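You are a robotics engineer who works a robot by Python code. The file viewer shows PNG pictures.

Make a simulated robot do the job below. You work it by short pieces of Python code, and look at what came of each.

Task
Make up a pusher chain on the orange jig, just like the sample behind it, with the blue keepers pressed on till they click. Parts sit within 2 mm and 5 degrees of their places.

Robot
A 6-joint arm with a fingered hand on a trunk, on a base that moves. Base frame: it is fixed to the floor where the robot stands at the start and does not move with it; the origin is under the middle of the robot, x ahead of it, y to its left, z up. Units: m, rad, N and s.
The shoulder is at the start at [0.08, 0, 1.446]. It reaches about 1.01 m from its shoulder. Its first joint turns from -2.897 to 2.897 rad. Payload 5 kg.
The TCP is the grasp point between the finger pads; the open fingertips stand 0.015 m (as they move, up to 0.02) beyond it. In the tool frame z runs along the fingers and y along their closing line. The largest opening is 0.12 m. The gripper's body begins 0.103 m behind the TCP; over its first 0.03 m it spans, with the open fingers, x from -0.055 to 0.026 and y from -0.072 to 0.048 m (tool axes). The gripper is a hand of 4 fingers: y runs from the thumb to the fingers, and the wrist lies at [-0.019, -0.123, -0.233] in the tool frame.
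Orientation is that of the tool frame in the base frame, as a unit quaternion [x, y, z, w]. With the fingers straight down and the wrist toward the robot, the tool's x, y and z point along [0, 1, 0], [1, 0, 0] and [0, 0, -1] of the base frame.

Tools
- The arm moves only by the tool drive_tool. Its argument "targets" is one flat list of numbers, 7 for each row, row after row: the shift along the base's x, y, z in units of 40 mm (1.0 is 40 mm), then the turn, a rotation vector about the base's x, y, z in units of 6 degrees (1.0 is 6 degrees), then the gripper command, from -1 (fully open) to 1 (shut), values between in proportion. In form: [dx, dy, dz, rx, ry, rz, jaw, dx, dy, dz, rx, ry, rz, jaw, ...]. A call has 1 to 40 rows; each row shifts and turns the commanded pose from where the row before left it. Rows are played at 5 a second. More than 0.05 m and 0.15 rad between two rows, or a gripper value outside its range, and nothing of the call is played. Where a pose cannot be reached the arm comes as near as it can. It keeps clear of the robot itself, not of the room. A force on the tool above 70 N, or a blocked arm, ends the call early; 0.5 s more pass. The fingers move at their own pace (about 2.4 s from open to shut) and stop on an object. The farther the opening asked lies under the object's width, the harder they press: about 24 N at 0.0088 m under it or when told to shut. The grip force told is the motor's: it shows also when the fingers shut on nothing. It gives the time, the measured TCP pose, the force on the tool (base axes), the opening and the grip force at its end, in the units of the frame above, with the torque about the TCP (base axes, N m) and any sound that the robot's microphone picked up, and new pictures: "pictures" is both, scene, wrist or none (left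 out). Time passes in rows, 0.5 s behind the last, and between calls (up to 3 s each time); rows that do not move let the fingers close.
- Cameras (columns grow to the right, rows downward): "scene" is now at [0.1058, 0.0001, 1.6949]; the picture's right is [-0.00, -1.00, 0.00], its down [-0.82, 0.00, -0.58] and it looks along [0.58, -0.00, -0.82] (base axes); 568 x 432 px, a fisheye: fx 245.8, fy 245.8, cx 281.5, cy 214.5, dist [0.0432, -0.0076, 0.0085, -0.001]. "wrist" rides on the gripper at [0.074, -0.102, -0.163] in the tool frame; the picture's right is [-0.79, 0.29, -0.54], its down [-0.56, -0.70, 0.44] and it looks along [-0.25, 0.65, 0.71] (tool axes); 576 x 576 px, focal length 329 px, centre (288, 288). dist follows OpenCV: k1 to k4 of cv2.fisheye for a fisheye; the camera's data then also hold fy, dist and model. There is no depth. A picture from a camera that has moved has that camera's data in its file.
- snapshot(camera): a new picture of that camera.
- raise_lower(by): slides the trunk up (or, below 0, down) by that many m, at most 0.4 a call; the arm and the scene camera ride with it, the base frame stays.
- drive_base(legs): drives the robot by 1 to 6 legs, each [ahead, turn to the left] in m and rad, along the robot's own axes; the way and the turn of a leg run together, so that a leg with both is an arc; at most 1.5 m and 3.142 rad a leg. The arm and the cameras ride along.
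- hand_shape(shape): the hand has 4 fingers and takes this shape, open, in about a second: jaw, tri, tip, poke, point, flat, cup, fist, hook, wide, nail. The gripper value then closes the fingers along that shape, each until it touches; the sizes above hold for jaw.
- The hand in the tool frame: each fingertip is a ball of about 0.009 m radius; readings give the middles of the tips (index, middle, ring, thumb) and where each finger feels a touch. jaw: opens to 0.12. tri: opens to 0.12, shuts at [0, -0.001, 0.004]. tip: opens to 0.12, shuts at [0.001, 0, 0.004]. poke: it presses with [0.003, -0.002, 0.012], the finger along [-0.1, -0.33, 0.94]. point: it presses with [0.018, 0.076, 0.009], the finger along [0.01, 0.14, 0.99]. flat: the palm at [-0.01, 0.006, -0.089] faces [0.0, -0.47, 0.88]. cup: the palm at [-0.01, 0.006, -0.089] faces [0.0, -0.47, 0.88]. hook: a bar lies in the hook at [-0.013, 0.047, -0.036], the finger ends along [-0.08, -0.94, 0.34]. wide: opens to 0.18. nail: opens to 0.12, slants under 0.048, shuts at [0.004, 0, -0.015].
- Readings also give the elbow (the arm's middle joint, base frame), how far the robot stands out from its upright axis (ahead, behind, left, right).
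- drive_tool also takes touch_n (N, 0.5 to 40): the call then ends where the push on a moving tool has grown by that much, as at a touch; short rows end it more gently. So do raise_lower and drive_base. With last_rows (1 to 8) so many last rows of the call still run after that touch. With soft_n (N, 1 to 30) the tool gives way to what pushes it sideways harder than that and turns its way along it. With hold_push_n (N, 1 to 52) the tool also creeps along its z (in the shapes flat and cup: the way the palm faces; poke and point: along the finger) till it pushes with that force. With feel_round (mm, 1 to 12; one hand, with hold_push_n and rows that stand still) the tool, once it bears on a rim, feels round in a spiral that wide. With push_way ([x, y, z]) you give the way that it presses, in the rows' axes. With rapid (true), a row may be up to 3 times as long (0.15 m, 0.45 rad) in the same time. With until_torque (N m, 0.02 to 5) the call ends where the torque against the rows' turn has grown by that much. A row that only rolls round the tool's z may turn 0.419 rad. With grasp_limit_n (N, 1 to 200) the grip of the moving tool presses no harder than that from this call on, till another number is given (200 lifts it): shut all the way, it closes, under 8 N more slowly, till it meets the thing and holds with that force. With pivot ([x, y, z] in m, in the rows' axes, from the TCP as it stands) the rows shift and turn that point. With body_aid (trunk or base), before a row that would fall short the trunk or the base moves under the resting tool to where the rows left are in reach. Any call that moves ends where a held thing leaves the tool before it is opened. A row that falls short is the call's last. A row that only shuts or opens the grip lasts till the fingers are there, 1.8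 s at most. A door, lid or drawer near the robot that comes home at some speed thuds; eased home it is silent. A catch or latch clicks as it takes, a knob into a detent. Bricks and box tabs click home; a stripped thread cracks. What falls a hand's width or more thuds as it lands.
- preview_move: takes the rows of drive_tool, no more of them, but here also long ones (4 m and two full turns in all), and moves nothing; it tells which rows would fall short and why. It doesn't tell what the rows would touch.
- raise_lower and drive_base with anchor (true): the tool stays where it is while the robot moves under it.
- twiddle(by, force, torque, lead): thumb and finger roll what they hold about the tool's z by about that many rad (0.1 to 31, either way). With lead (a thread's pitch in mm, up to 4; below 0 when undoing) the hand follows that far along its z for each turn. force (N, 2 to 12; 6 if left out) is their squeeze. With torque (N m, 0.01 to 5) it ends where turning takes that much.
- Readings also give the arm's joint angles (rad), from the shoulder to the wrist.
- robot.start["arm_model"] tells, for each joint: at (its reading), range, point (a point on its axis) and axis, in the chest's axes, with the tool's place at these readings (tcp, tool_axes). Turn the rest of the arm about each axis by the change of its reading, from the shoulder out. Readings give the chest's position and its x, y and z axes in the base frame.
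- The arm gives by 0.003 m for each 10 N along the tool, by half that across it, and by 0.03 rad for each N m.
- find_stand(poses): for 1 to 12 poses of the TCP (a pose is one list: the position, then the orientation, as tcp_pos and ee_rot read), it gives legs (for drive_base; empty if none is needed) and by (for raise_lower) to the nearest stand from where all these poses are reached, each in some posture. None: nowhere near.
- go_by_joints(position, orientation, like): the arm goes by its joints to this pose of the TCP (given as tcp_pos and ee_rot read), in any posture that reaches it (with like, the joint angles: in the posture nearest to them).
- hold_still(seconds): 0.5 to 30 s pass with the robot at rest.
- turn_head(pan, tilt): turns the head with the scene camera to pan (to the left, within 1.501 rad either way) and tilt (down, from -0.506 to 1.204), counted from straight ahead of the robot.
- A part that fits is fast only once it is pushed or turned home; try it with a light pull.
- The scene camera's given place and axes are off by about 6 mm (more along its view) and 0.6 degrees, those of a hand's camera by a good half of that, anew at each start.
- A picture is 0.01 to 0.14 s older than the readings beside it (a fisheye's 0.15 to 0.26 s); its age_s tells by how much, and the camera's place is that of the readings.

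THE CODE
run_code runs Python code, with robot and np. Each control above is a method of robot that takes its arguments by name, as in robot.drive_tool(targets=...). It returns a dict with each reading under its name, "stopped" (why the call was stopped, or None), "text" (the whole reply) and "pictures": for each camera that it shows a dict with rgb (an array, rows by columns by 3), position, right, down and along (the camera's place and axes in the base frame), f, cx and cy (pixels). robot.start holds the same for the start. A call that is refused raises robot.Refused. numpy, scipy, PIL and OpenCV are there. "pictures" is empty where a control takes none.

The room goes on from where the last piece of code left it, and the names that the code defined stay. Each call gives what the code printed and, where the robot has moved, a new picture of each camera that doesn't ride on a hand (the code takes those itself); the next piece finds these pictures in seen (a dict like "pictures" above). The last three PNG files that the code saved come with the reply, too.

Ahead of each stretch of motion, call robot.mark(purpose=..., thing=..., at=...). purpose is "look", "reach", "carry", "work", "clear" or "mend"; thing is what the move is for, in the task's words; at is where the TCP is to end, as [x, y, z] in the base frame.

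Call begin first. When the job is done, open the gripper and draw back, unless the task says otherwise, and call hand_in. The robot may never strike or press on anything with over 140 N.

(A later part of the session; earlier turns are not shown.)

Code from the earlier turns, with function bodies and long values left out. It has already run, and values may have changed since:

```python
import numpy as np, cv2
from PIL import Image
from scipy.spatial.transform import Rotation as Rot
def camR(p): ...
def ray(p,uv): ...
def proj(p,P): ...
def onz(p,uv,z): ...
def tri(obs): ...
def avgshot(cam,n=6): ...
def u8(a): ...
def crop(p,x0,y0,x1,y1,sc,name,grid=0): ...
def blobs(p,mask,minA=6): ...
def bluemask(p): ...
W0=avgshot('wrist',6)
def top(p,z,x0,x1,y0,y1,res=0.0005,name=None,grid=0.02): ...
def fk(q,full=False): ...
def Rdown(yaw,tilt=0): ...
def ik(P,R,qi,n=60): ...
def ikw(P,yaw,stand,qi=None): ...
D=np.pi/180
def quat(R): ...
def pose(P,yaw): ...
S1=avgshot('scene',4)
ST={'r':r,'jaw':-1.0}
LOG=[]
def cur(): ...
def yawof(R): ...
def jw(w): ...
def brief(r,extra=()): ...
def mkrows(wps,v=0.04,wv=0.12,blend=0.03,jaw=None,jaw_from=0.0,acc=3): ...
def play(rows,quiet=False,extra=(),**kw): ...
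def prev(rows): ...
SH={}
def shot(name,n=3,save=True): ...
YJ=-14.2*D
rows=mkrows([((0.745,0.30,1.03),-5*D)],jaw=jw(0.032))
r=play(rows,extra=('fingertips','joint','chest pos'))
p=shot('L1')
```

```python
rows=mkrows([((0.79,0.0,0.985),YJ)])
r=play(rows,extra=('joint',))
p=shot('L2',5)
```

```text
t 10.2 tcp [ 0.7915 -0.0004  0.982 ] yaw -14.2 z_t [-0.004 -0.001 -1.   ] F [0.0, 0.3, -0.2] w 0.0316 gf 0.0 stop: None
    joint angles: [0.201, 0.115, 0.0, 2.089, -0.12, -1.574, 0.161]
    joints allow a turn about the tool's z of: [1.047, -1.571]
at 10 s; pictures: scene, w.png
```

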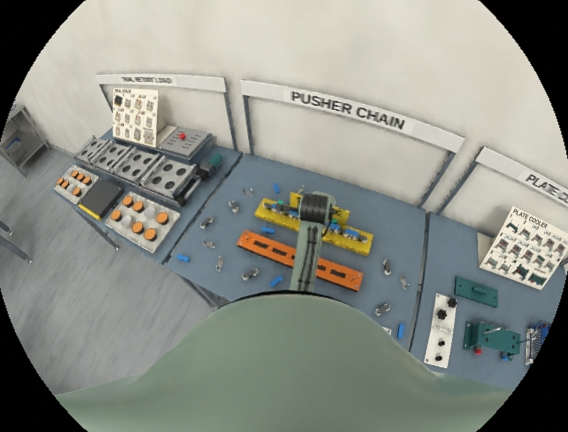

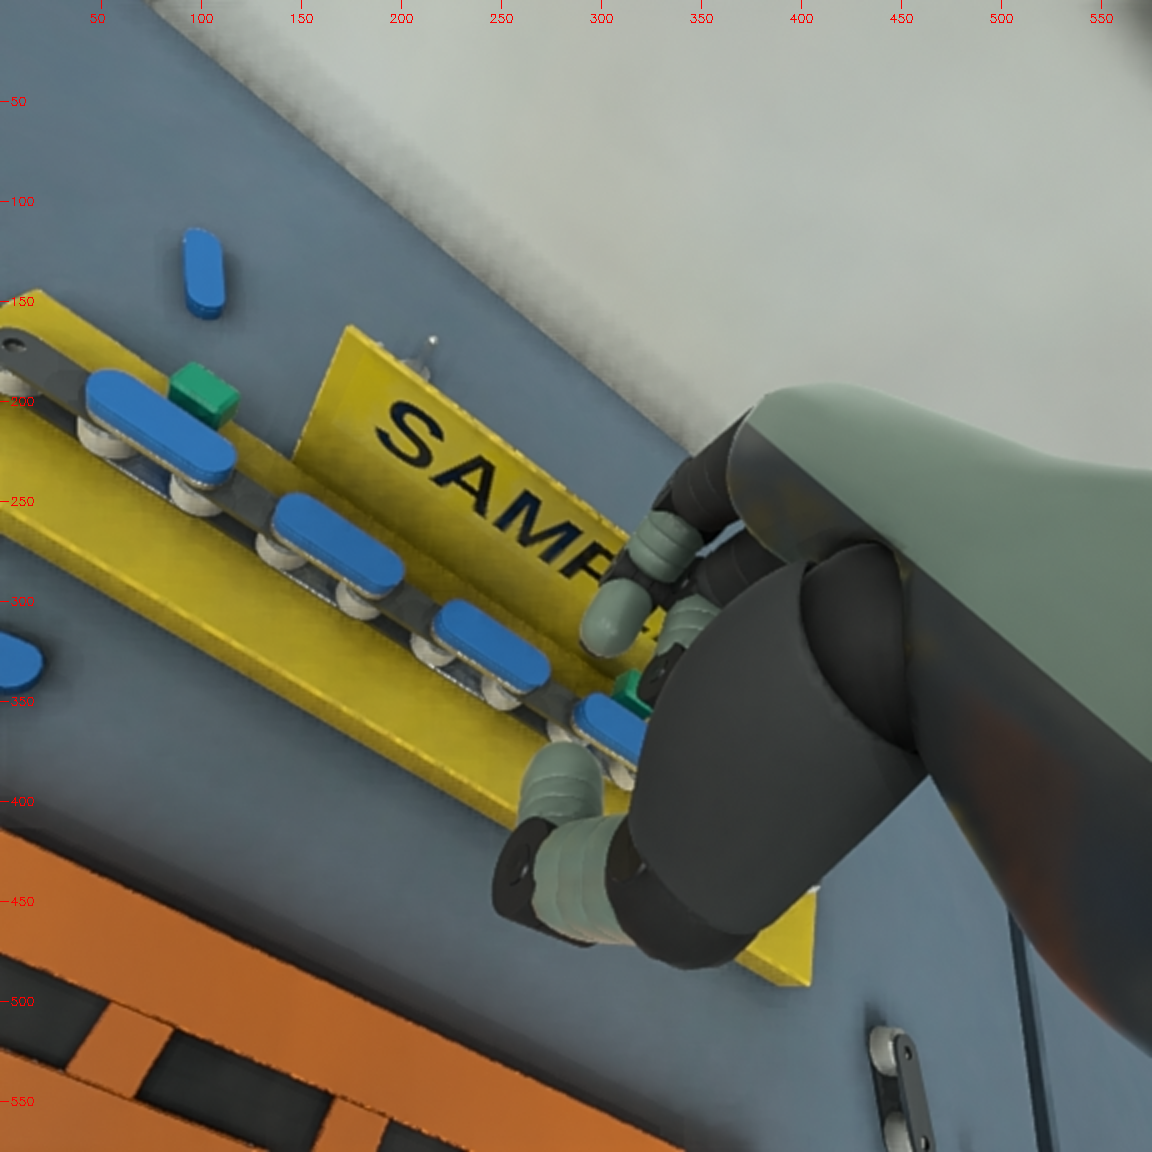

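```python
crop(SH['L2'],0,130,210,320,6,'a.png',10)
crop(SH['L1'],20,260,140,450,6,'b.png',10)
crop(SH['L1'],180,370,480,576,4,'c.png',10);
```

```text
at 10 s; pictures: a.png, b.png, c.png
```

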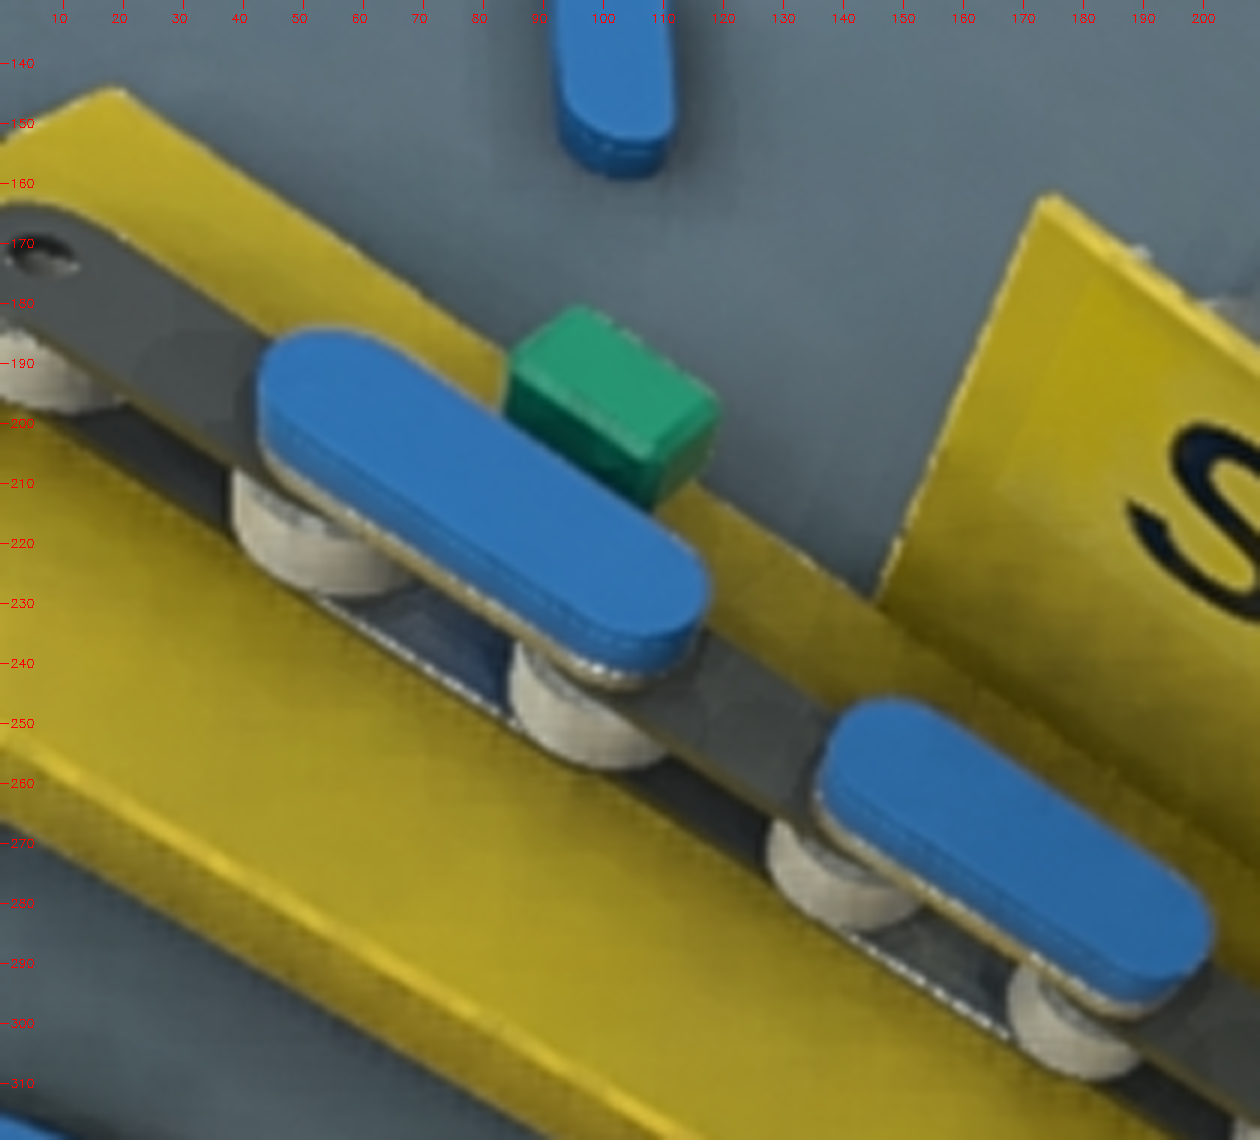

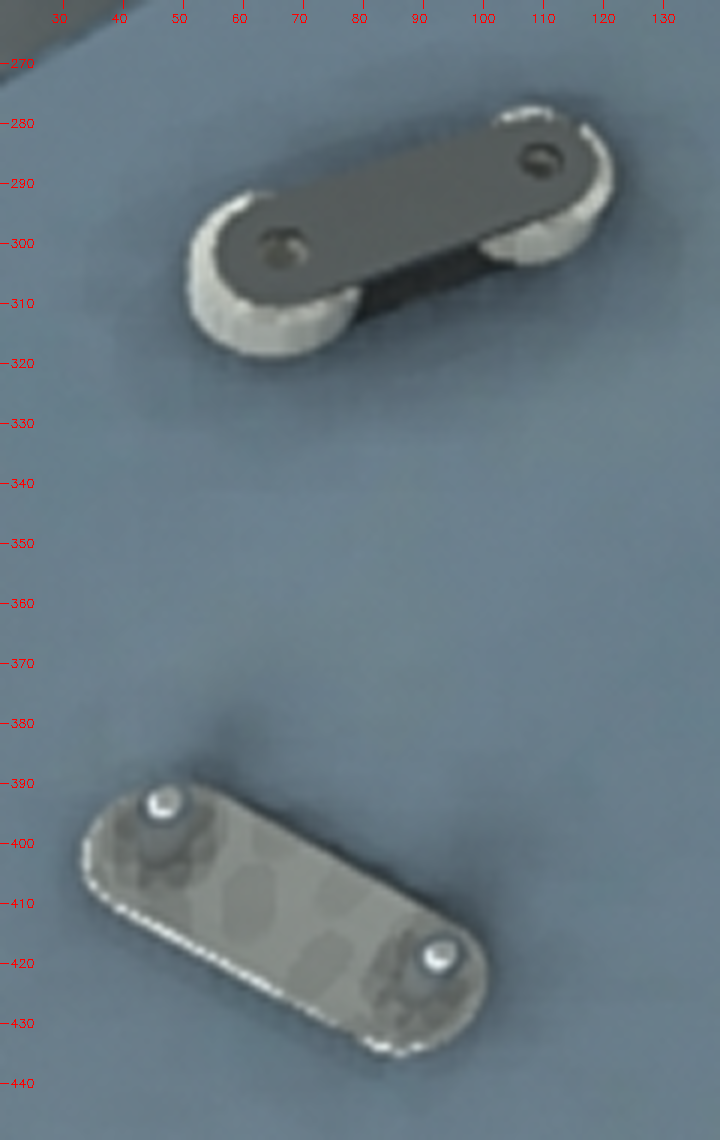

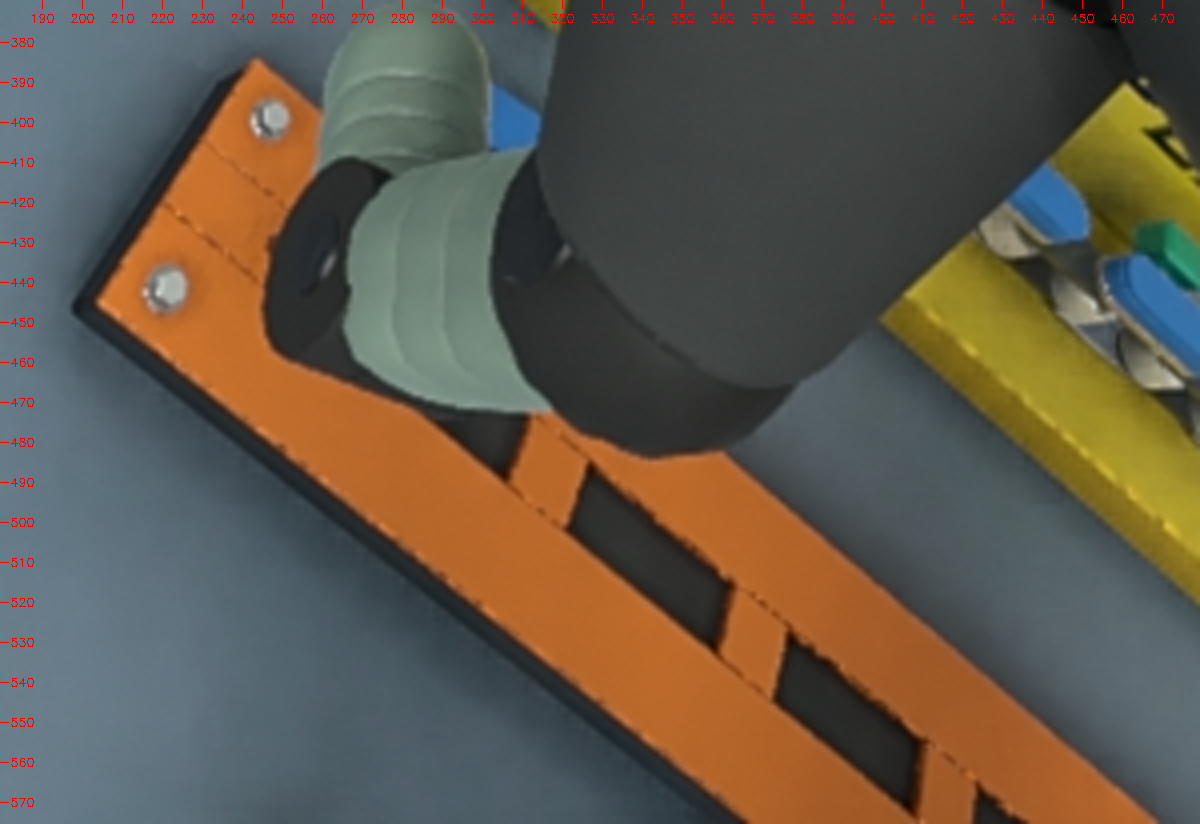

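```python
W0['tcp']=np.array(robot.start['tcp_pos']); W0['R']=Rot.from_quat(robot.start['ee_rot']).as_matrix(); SH['W0']=W0
for k,p in SH.items():
    print(k,p['R'].T@(p['position']-p['tcp']),(p['R'].T@camR(p)).T.ravel())
for i in range(3):
    q=robot.snapshot(camera='wrist')['pictures']['wrist']; print(q['position'],q['along'])
crop(SH['L2'],0,400,260,576,5,'a.png',10)
crop(SH['L1'],390,380,576,576,6,'b.png',10)
crop(SH['L2'],360,420,500,576,6,'c.png',10);
```

```text
L1 [ 0.0723 -0.1009 -0.1616] [-0.7873  0.2903 -0.5441 -0.5631 -0.698   0.4425 -0.2513  0.6547  0.7129]
L2 [ 0.0727 -0.1007 -0.1637] [-0.79    0.288  -0.5412 -0.5587 -0.7018  0.4421 -0.2526  0.6515  0.7153]
W0 [ 0.0728 -0.1015 -0.1641] [-0.7902  0.2882 -0.5411 -0.5598 -0.699   0.4452 -0.2499  0.6545  0.7135]
[0.7125 0.0949 1.146 ] [ 0.5664 -0.4055 -0.7174]
[0.7125 0.0949 1.146 ] [ 0.5664 -0.4055 -0.7174]
[0.7125 0.0949 1.146 ] [ 0.5664 -0.4055 -0.7174]
at 10 s; pictures: a.png, b.png, c.png
```

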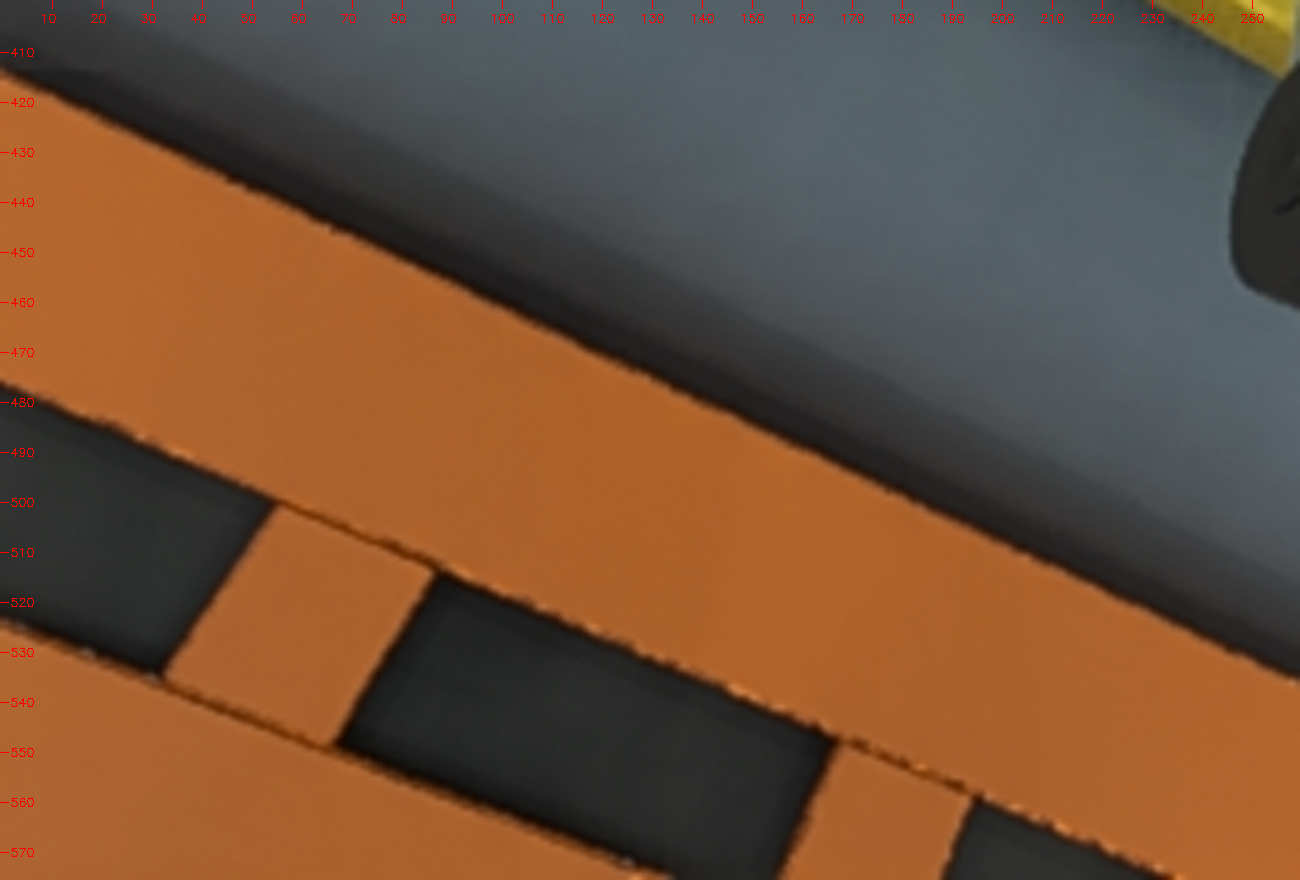

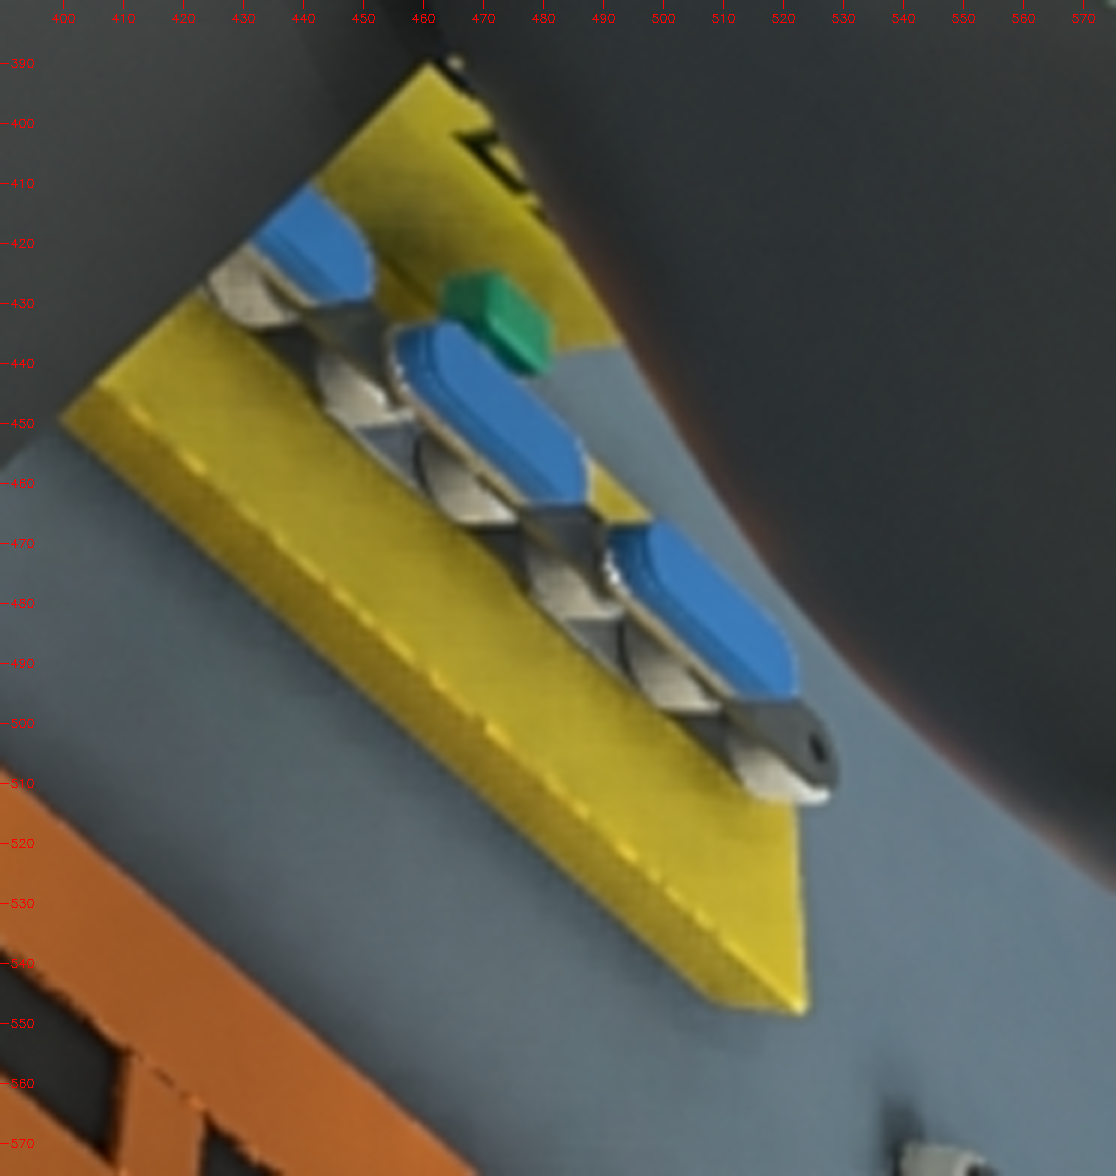

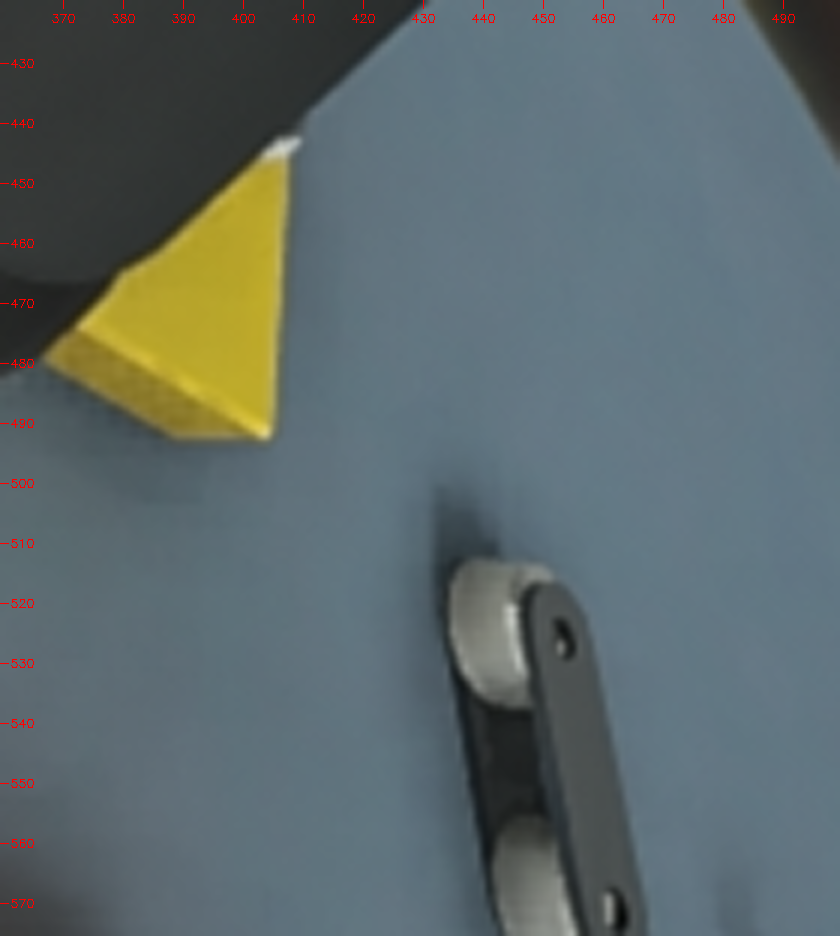

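```python
from scipy.optimize import least_squares
OBS={
'i2a':{'L1':(66.5,300.7),'W0':(251.5,301.2)},'i2b':{'L1':(109.7,286.2),'W0':(265.8,293.5)},
'p2a':{'L1':(46.7,393.0),'W0':(256.2,339.8)},'p2b':{'L1':(92.5,418.5),'W0':(273.2,353.8)},
'p3b':{'L1':(112,515.5),'W0':(285.5,394.8)},
'sct':{'L1':(523.8,548.2),'L2':(404.8,492.5),'W0':(488.8,473.8)},'scb':{'L1':(507.8,546.7),'L2':(388.7,492.3)},
'2RB':{'L1':(363.3,516.3),'L2':(54.9,499.9)},'2RF':{'L1':(359,532.8),'L2':(31.9,535.5)},
'3LB':{'L1':(377,527.5),'L2':(87.5,513.5),'W0':(397.8,436.8)},'3LF':{'L1':(373.3,544.5),'L2':(67.1,548.5),'W0':(397.2,442.2)},
'3RB':{'L1':(410.8,554.8),'L2':(167.5,547.1),'W0':(416.8,455.5)},'4LB':{'L1':(423.8,565.3),'L2':(194.9,558.5)},
}
for k,o in OBS.items(): 
    X,e=tri([(SH[s],uv) for s,uv in o.items()]); print(k,X,e)
top(SH['L1'],0.856,0.6,0.86,0.0,0.5,0.0004,'a.png',0.02)
top(SH['L2'],0.856,0.68,0.80,-0.04,0.16,0.0002,'b.png',0.02);
```

```text
i2a [0.7848 0.448  0.8618] [array([0.08, 1.05]), array([-0.  , -0.52])]
i2b [0.8208 0.4277 0.8582] [array([-0.03, -0.61]), array([-0.01,  0.32])]
p2a [0.7067 0.4146 0.8814] [array([-0.28, -1.05]), array([0.12, 0.47])]
p2b [0.7017 0.3767 0.8813] [array([-0.34, -0.92]), array([0.15, 0.43])]
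p3b [0.6487 0.331  0.8825] [array([-0.62, -1.08]), array([0.3 , 0.46])]
sct [ 0.7431 -0.2187  0.8757] [array([ 0.4 , -0.12]), array([-1.54, -0.97]), array([0.51, 0.59])]
scb [ 0.7435 -0.2273  0.8479] [array([0.12, 0.3 ]), array([-0.12, -0.37])]
2RB [0.7076 0.0847 0.8742] [array([-0.03, -0.41]), array([-0.14,  0.72])]
2RF [0.6912 0.0889 0.8742] [array([0.07, 0.56]), array([ 0.2 , -1.02])]
3LB [0.7021 0.0641 0.8722] [array([-1.35, -0.29]), array([0.42, 1.22]), array([ 0.59, -0.25])]
3LF [0.6866 0.0698 0.8762] [array([ 0.32, -0.68]), array([-0.97, -1.54]), array([0.13, 0.82])]
3RB [0.6887 0.0101 0.8721] [array([-0.51,  0.3 ]), array([ 0.12, -0.47]), array([ 0.3 , -0.02])]
4LB [ 0.6836 -0.0096  0.8739] [array([0.06, 0.22]), array([-0.02, -0.35])]
at 10 s; pictures: a.png, b.png
```

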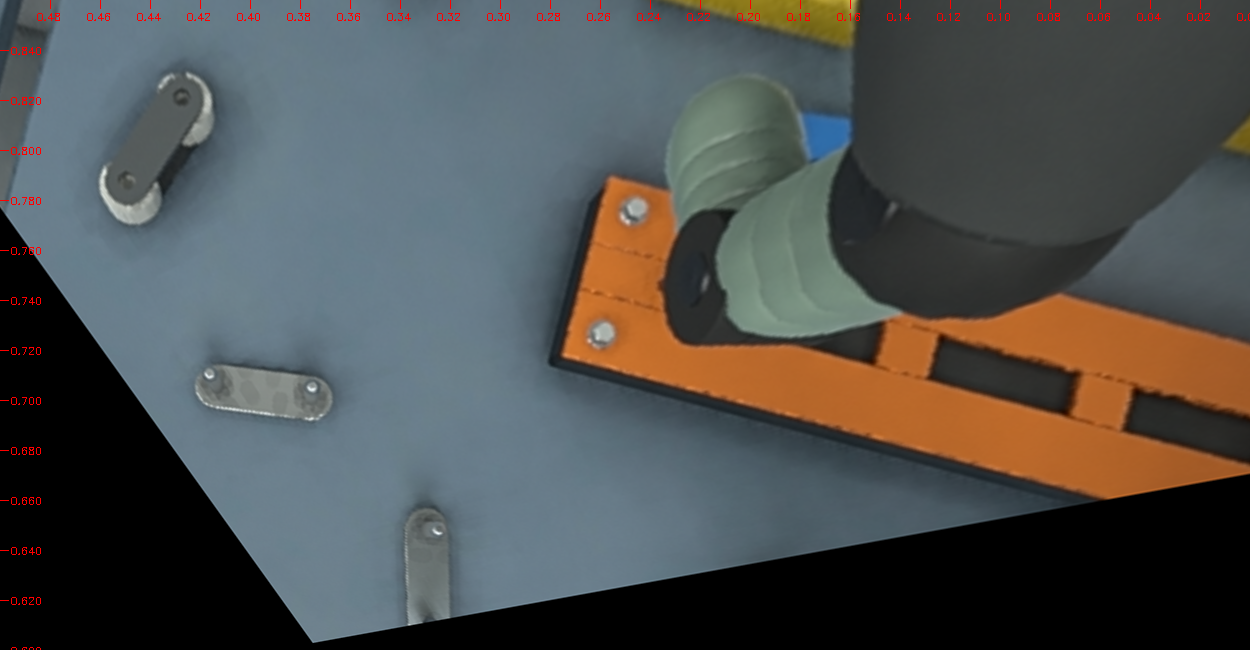

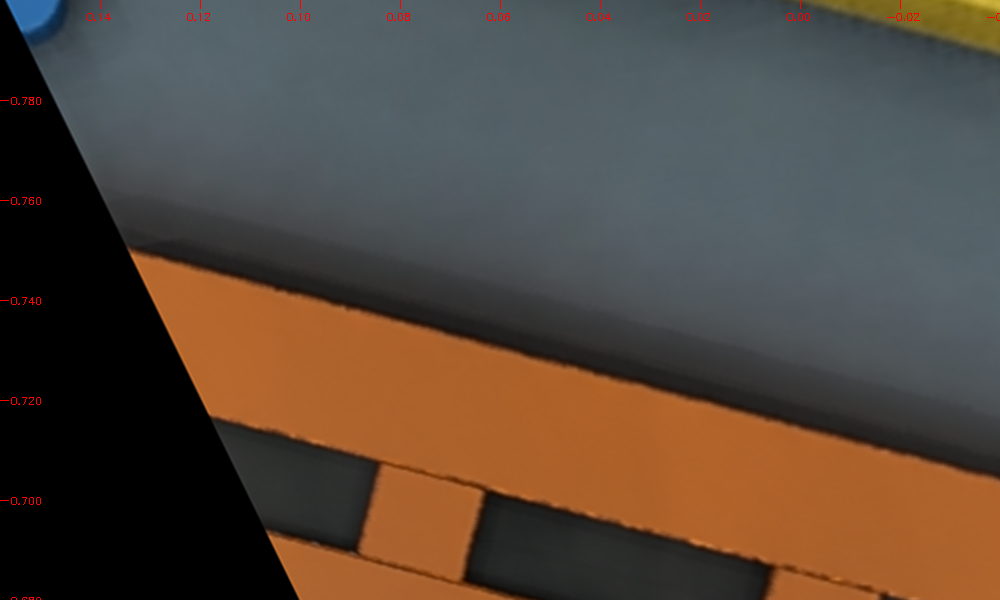

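```python
crop(SH['L1'],230,240,370,480,5,'a.png',10)
crop(SH['W0'],205,400,330,525,7,'b.png',10)
a=crop(SH['L1'],180,210,300,310,10,'c.png',10)
for k in ('L1','W0'):
    p=SH[k]; tips=np.array(p['tips'] if 'tips' in p else robot.start['fingertips'])
    print(k,proj(p,p['tcp']+tips@p['R'].T))
print(robot.snapshot(camera='scene')['text'])
```

```text
L1 [[304.602  313.0081]
 [363.6067 341.0995]
 [410.2636 368.8462]
 [283.289  386.0542]]
W0 [[300.0617 277.4575]
 [321.8817 294.3625]
 [347.9194 306.9264]
 [241.3687 481.4225]]
taken
at 10 s; pictures: a.png, b.png, c.png
```

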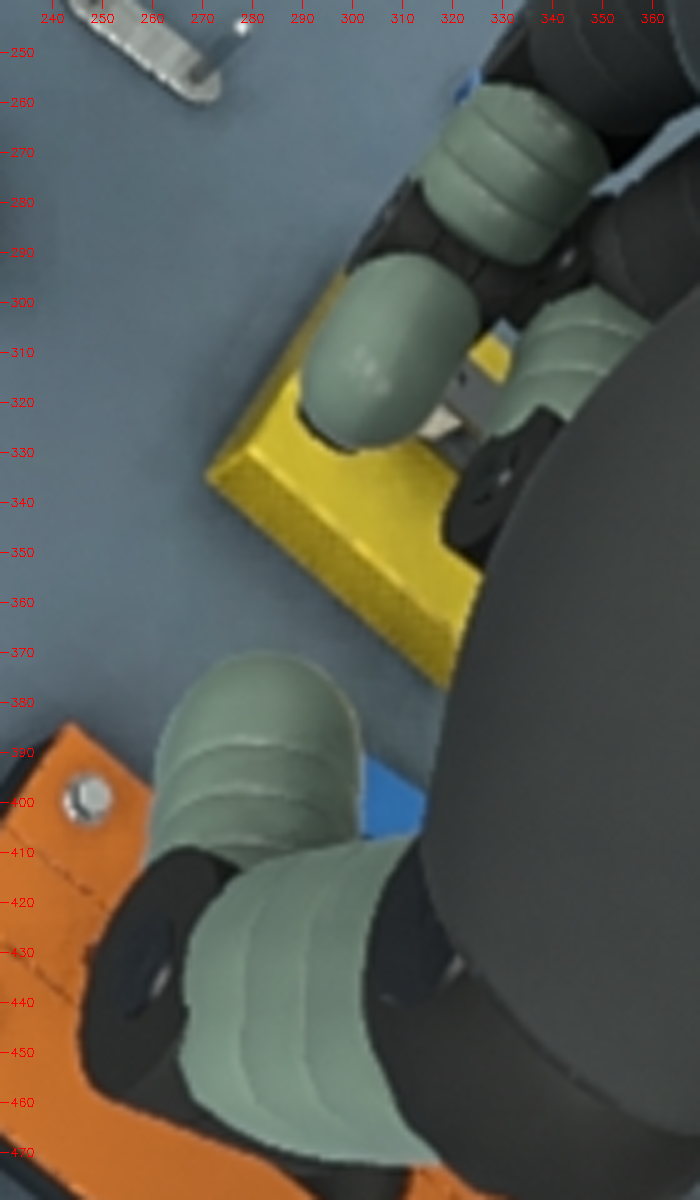

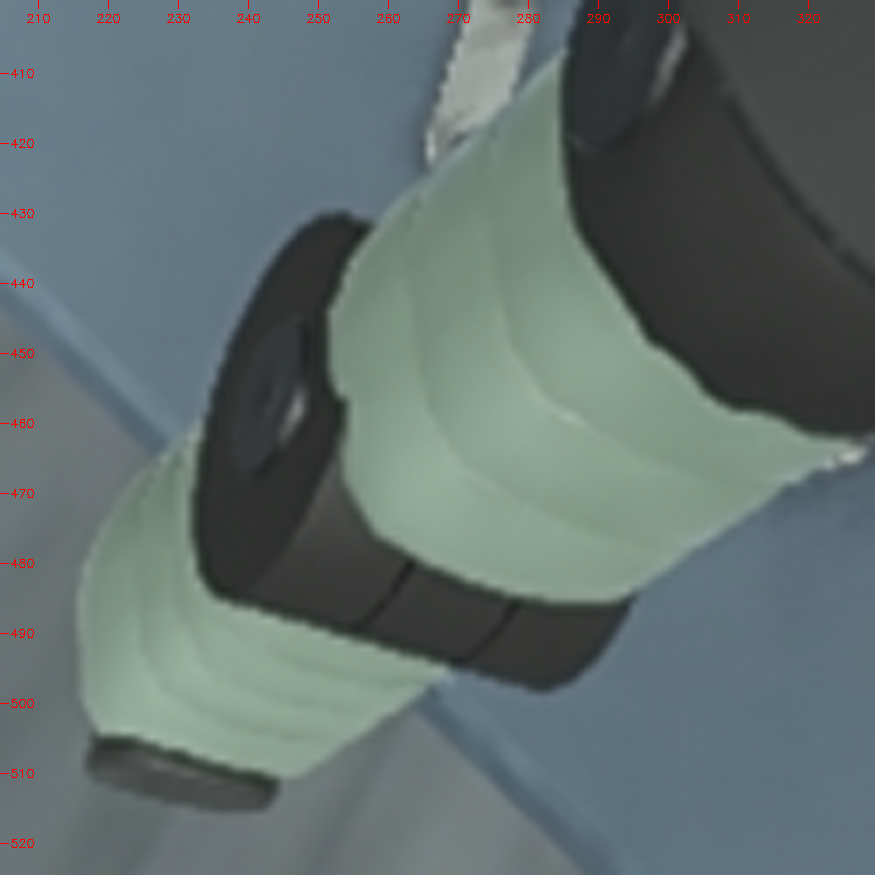

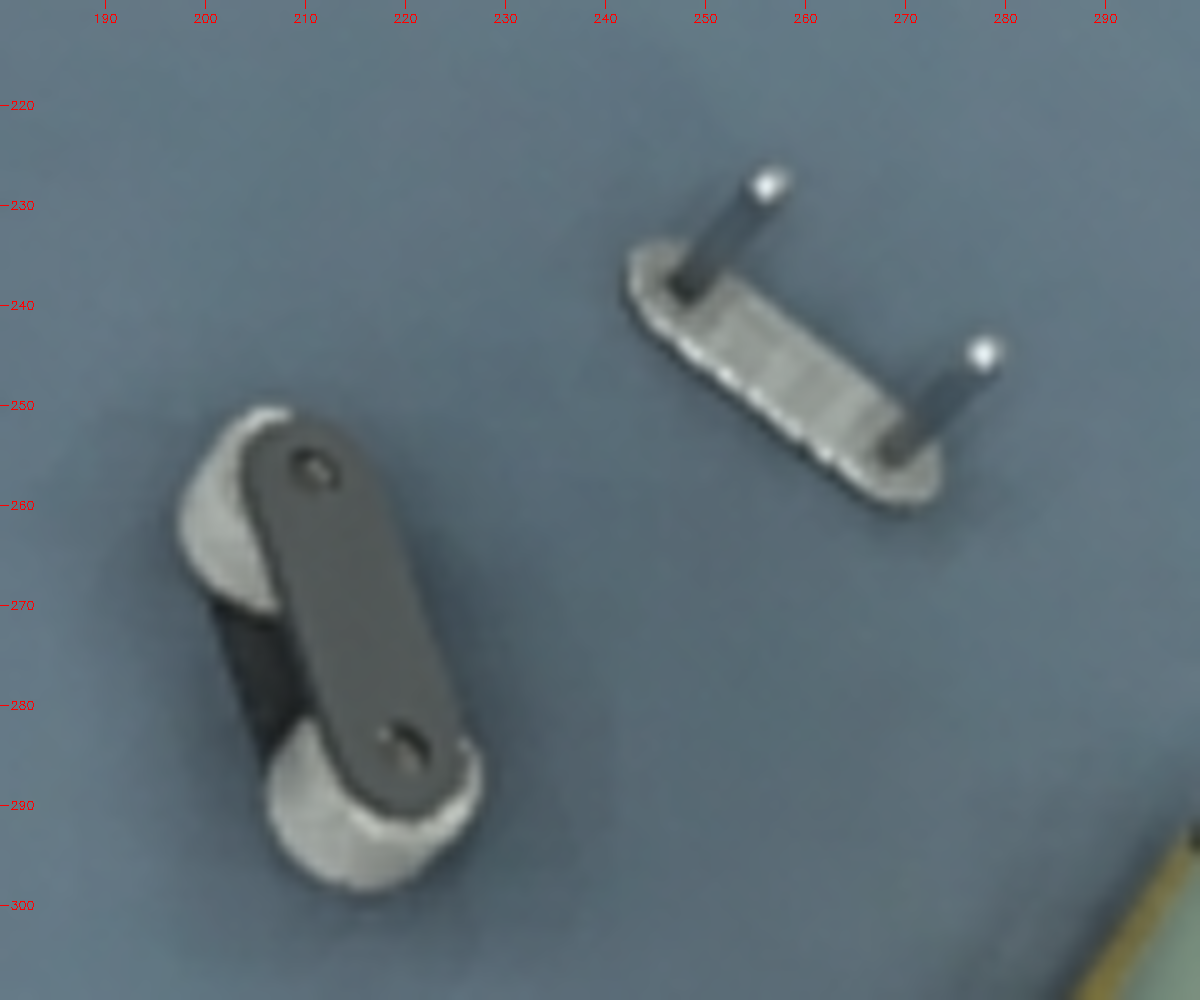

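```python
from scipy.ndimage import map_coordinates, gaussian_filter1d
CO=np.array([0.0728,-0.1012,-0.1632])
CR=np.mean([SH[k]['R'].T@camR(SH[k]) for k in SH],0); CR=Rot.from_matrix(CR).as_matrix()
def rv2m(v): return cv2.Rodrigues(np.array(v,float))[0]
def chan(p,c):
    if c not in p:
        a=p['rgb'].astype(np.float32)
        p[c]={'gray':a.mean(2),'rb':a[...,0]-a[...,2],'br':a[...,2]-a[...,0],'red':a[...,0],'blu':a[...,2],'gr':a[...,1]-a[...,0]}[c]
    return p[c]
G={'mx':0.,'my':0.,'mz':0.,'rx':0.,'ry':0.,'rz':0.,'f':329.2,
   'pitch':0.0381,'zb':0.850,'jx':0.6875,'jy':0.039,'ja':75.8*D,'jz':0.874,'PL':0.056,'PW':0.018,'PD':0.0024,'JW':0.074,'JL':0.48,
   'W':0.0172,'T':0.0024,'HP':0.032,'RP':0.003,'HI':0.0175,'RR':0.0111,'RH':0.0033,'HK':0.008,'WK':0.0172}
def cam(name,g=None):
    g=G if g is None else g; p=SH[name]
    R=Rot.from_matrix(camR(p)).as_matrix() if 'Rc' not in p else p['Rc']; p['Rc']=R
    d=[g.get(name+'_%d'%i,0.) for i in range(6)]
    pos=p['position']+R@np.array([g['mx'],g['my'],g['mz']])+d[:3]
    R=rv2m(d[3:])@R@rv2m([g['rx'],g['ry'],g['rz']])
    return {'position':pos,'right':R[:,0],'down':R[:,1],'along':R[:,2],'f':g['f'],'cx':287.5,'cy':287.5,'rgb':p['rgb']}
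def frame(x,y,z,a,t1=0,t2=0):
    c,s=np.cos(a),np.sin(a); R=np.array([[c,-s,0],[s,c,0],[0,0,1]])
    if t1 or t2: R=R@rv2m([t1,t2,0])
    return np.array([x,y,z]),R
def stadium(half,r,n=14,m=12):
    t=(np.arange(m)+.5)/m*np.pi-np.pi/2; s=((np.arange(n)+.5)/n*2-1)
    P=np.vstack([np.c_[half+r*np.cos(t),r*np.sin(t)],np.c_[-s*half,np.full(n,r)],np.c_[-half-r*np.cos(t),-r*np.sin(t)],np.c_[s*half,np.full(n,-r)]])
    N=np.vstack([np.c_[np.cos(t),np.sin(t)],np.tile([0,1.],(n,1)),np.c_[-np.cos(t),-np.sin(t)],np.tile([0,-1.],(n,1))])
    return P,N
def circle(cx,r,m=14):
    t=np.arange(m)/m*2*np.pi; N=np.c_[np.cos(t),np.sin(t)]; return N*r+[cx,0],N
def seg(a,b,n,nrm,mg=0.08):
    s=np.linspace(mg,1-mg,n)[:,None]; return np.array(a)*(1-s)+np.array(b)*s,np.tile(np.array(nrm,float),(n,1))
def lift(O,R,P,N,z):
    z=np.broadcast_to(z,(len(P),))
    return O+np.c_[P,z]@R.T, np.c_[N,np.zeros(len(N))]@R.T
def facing(O,R,P,N,z,C):
    X,M=lift(O,R,P,N,z); return np.einsum('ij,ij->i',C-X,M)>0
# a curve: (points, outward normals in 3D, channel, polarity: +1 inside brighter)
def m_jig(g,C,pockets=range(5),outer=True):
    O,R=frame(g['jx'],g['jy'],g['jz'],g['ja']); out=[]
    for k in pockets:
        c=(2-k)*2*g['pitch']; a,b=g['PL']/2,g['PW']/2
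        for P,N in (seg((c-a,b),(c+a,b),14,(0,-1)),seg((c-a,-b),(c+a,-b),14,(0,1)),seg((c-a,-b),(c-a,b),7,(1,0),.2),seg((c+a,-b),(c+a,b),7,(-1,0),.2)):
            f=facing(O,R,P,N,0,C); out.append(lift(O,R,P,N,-g['PD']*f)+('red',1))
    if outer:
        a,b=g['JL']/2,g['JW']/2
        for P,N in (seg((-a,b),(a,b),60,(0,1),.02),seg((-a,-b),(a,-b),60,(0,-1),.02),seg((-a,-b),(-a,b),12,(-1,0)),seg((a,-b),(a,b),12,(1,0))):
            f=facing(O,R,P,N,0,C); out.append(lift(O,R,P,N,-g['PD']*f)+('rb',1))
    return out
def oframe(g,n): return frame(g[n+'x'],g[n+'y'],g.get(n+'z',g['zb']),g[n+'a'],g.get(n+'r',0),g.get(n+'p',0))
def m_pin(g,C,n,pol=1,ch='red'):
    O,R=oframe(g,n); P,N=stadium(g['pitch']/2,g['W']/2)
    f=facing(O,R,P,N,0,C)
    return [lift(O,R,P,N,g['T']*(1-f*0.5))+(ch,pol)]
def measure(name,fn,g,rng=3,minc=5):
    c=cam(name,g); p=SH[name]; res=[]
    for X,M,ch,pol in fn(g,c['position']):
        uv=proj(c,X)
        if M is None: raise ValueError
        Tn=np.cross(M,[0,0,1.]) if M.shape[1]==3 else M[:,3:]
        t=proj(c,X+1e-4*Tn)-uv; t/=np.linalg.norm(t,axis=1,keepdims=True); n=np.c_[t[:,1],-t[:,0]]
        n*=np.sign(np.einsum('ij,ij->i',proj(c,X+1e-4*M[:,:3])-uv,n))[:,None]
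        s=np.arange(-rng-2,rng+2.01,0.25); prof=0
        for o in (-1,0,1):
            Q=uv[:,None]+n[:,None]*s[None,:,None]+t[:,None]*o*0.7
            prof=prof+map_coordinates(chan(p,ch),[Q[...,1],Q[...,0]],order=1,mode='nearest')/3
        d=-gaussian_filter1d(prof,2.4,axis=1,order=1)*4
        d=d*pol if pol else np.abs(d)
        dd=d[:,8:-8]; i=dd.argmax(1); ar=np.arange(len(i)); ok=(i>0)&(i<dd.shape[1]-1); i=i+8
        y0,y1,y2=d[ar,i-1],d[ar,i],d[ar,i+1]; off=s[i]+0.25*np.clip(0.5*(y0-y2)/np.minimum(y0-2*y1+y2,-1e-6),-1,1)
        ok&=(y1>minc)&(uv>3).all(1)&(uv<572).all(1)
        if 'mask' in p:
            ui=np.clip(uv.round().astype(int),0,575); ok&=~p['mask'][ui[:,1],ui[:,0]]
        res.append((uv+n*off[:,None],n,ok))
    return [np.concatenate([r[i] for r in res]) for i in range(3)]
def model_uv(name,fn,g):
    c=cam(name,g); return proj(c,np.vstack([r[0] for r in fn(g,c['position'])]))
def fit(terms,free,prior={},pts=[],rngs=(4,2.5,1.5),g=None,verbose=True,sig=0.4):
    """terms: (shot, model fn); free: names; prior: name->(mean,sd); pts: (shot, fn(g)->X, uv, sd)"""
    g=G if g is None else g
    for k in free: g.setdefault(k,0.)
    sc=np.array([100. if k=='f' else 1. for k in free])*1e-3
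    for rng in rngs:
        ms=[measure(s,fn,g,rng) for s,fn in terms]; x0=np.array([g[k] for k in free])
        def res(x,split=False):
            h=dict(g); h.update(zip(free,x0+x*sc)); r=[]
            for (s,fn),(q,n,ok) in zip(terms,ms):
                e=np.einsum('ij,ij->i',model_uv(s,fn,h)-q,n)[ok]/sig
                r.append(e*sig if split else np.sign(e)*np.sqrt(2*np.log1p(e*e/2))*0.5)
            for s,fn,uv,sd in pts:
                e=(proj(cam(s,h),fn(h))-uv); r.append(e if split else e/sd)
            if split: return r
            r.append(np.array([(h[k]-m)/sd for k,(m,sd) in prior.items() if k in free]))
            return np.concatenate(r)
        o=least_squares(res,np.zeros(len(free)),diff_step=None,x_scale=1.0,max_nfev=25,jac=lambda x:(lambda r0:np.stack([(res(x+0.01*np.eye(len(x))[i])-r0)/0.01 for i in range(len(x))],1))(res(x)))
        g.update(zip(free,x0+o.x*sc))
    sd=np.sqrt(np.diag(np.linalg.pinv(o.jac.T@o.jac)))*sc
    if verbose:
        rr=res(o.x,True)
        print(' | '.join('%s n%d %.2f'%(t[0],len(e),np.median(np.abs(e))*1.48 if len(e) else -1) for t,e in zip(terms,rr)))
        if pts: print('pts',[(q[0],tuple(e.round(1))) for q,e in zip(pts,rr[len(terms):]) if np.abs(e).max()>0.8])
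        print(', '.join(('%s %.2f+-%.2f deg'%(k,g[k]/D,s/D) if k[-1] in 'arp' and k!='pitch' else '%s %.2f+-%.2f'%(k,g[k]*1e3,s*1e3)) for k,s in zip(free,sd)))
    return g
def show(name,fns,box,sc,fname,g=None,meas=True,pts=None):
    g=G if g is None else g; a=crop(SH[name],*box,sc,None,10).copy()
    def px(q): return (int(round((q[0]-box[0]+.5)*sc)),int(round((q[1]-box[1]+.5)*sc)))
    for fn in fns:
        uv=model_uv(name,fn,g); q,n,ok=measure(name,fn,g,1.5)
        for u,o in zip(uv,ok):
            if np.abs(u).max()<2000: cv2.circle(a,px(u),1 if sc<5 else 2,(0,255,0) if o else (255,0,255),-1)
    if pts is not None:
        for X in pts: cv2.drawMarker(a,px(proj(cam(name,g),X)),(255,0,0),cv2.MARKER_CROSS,9,1)
    if fname: Image.fromarray(a).save(fname)
    return a
def polymask(poly):
    m=np.zeros((576,576),np.uint8); cv2.fillPoly(m,[np.array(poly,np.int32)],1); return m>0
HN=polymask([(576,232),(500,222),(410,186),(375,194),(340,228),(310,270),(285,305),(287,334),(315,336),(312,380),(300,368),(275,366),(257,385),(254,412),(242,432),(245,460),(285,476),(316,478),(345,488),(375,478),(464,395),(510,478),(576,532)])
HJ=polymask([(576,232),(500,222),(410,186),(375,194),(320,235),(285,268),(290,300),(330,318),(298,385),(282,410),(250,428),(228,465),(212,485),(215,515),(245,520),(290,502),(355,455),(464,385),(510,478),(576,532)])
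SH['L1']['mask']=HN; SH['L2']['mask']=HN; SH['W0']['mask']=HJ
G.update(jx=0.6870,jy=0.039,ja=75.8*D)
show('L1',[m_jig],(180,370,480,576),4,'a.png'); show('L2',[m_jig],(0,400,360,576),3.5,'b.png'); show('W0',[m_jig],(360,400,510,560),6,'c.png');
```

```text
at 10 s; pictures: a.png, b.png, c.png
```

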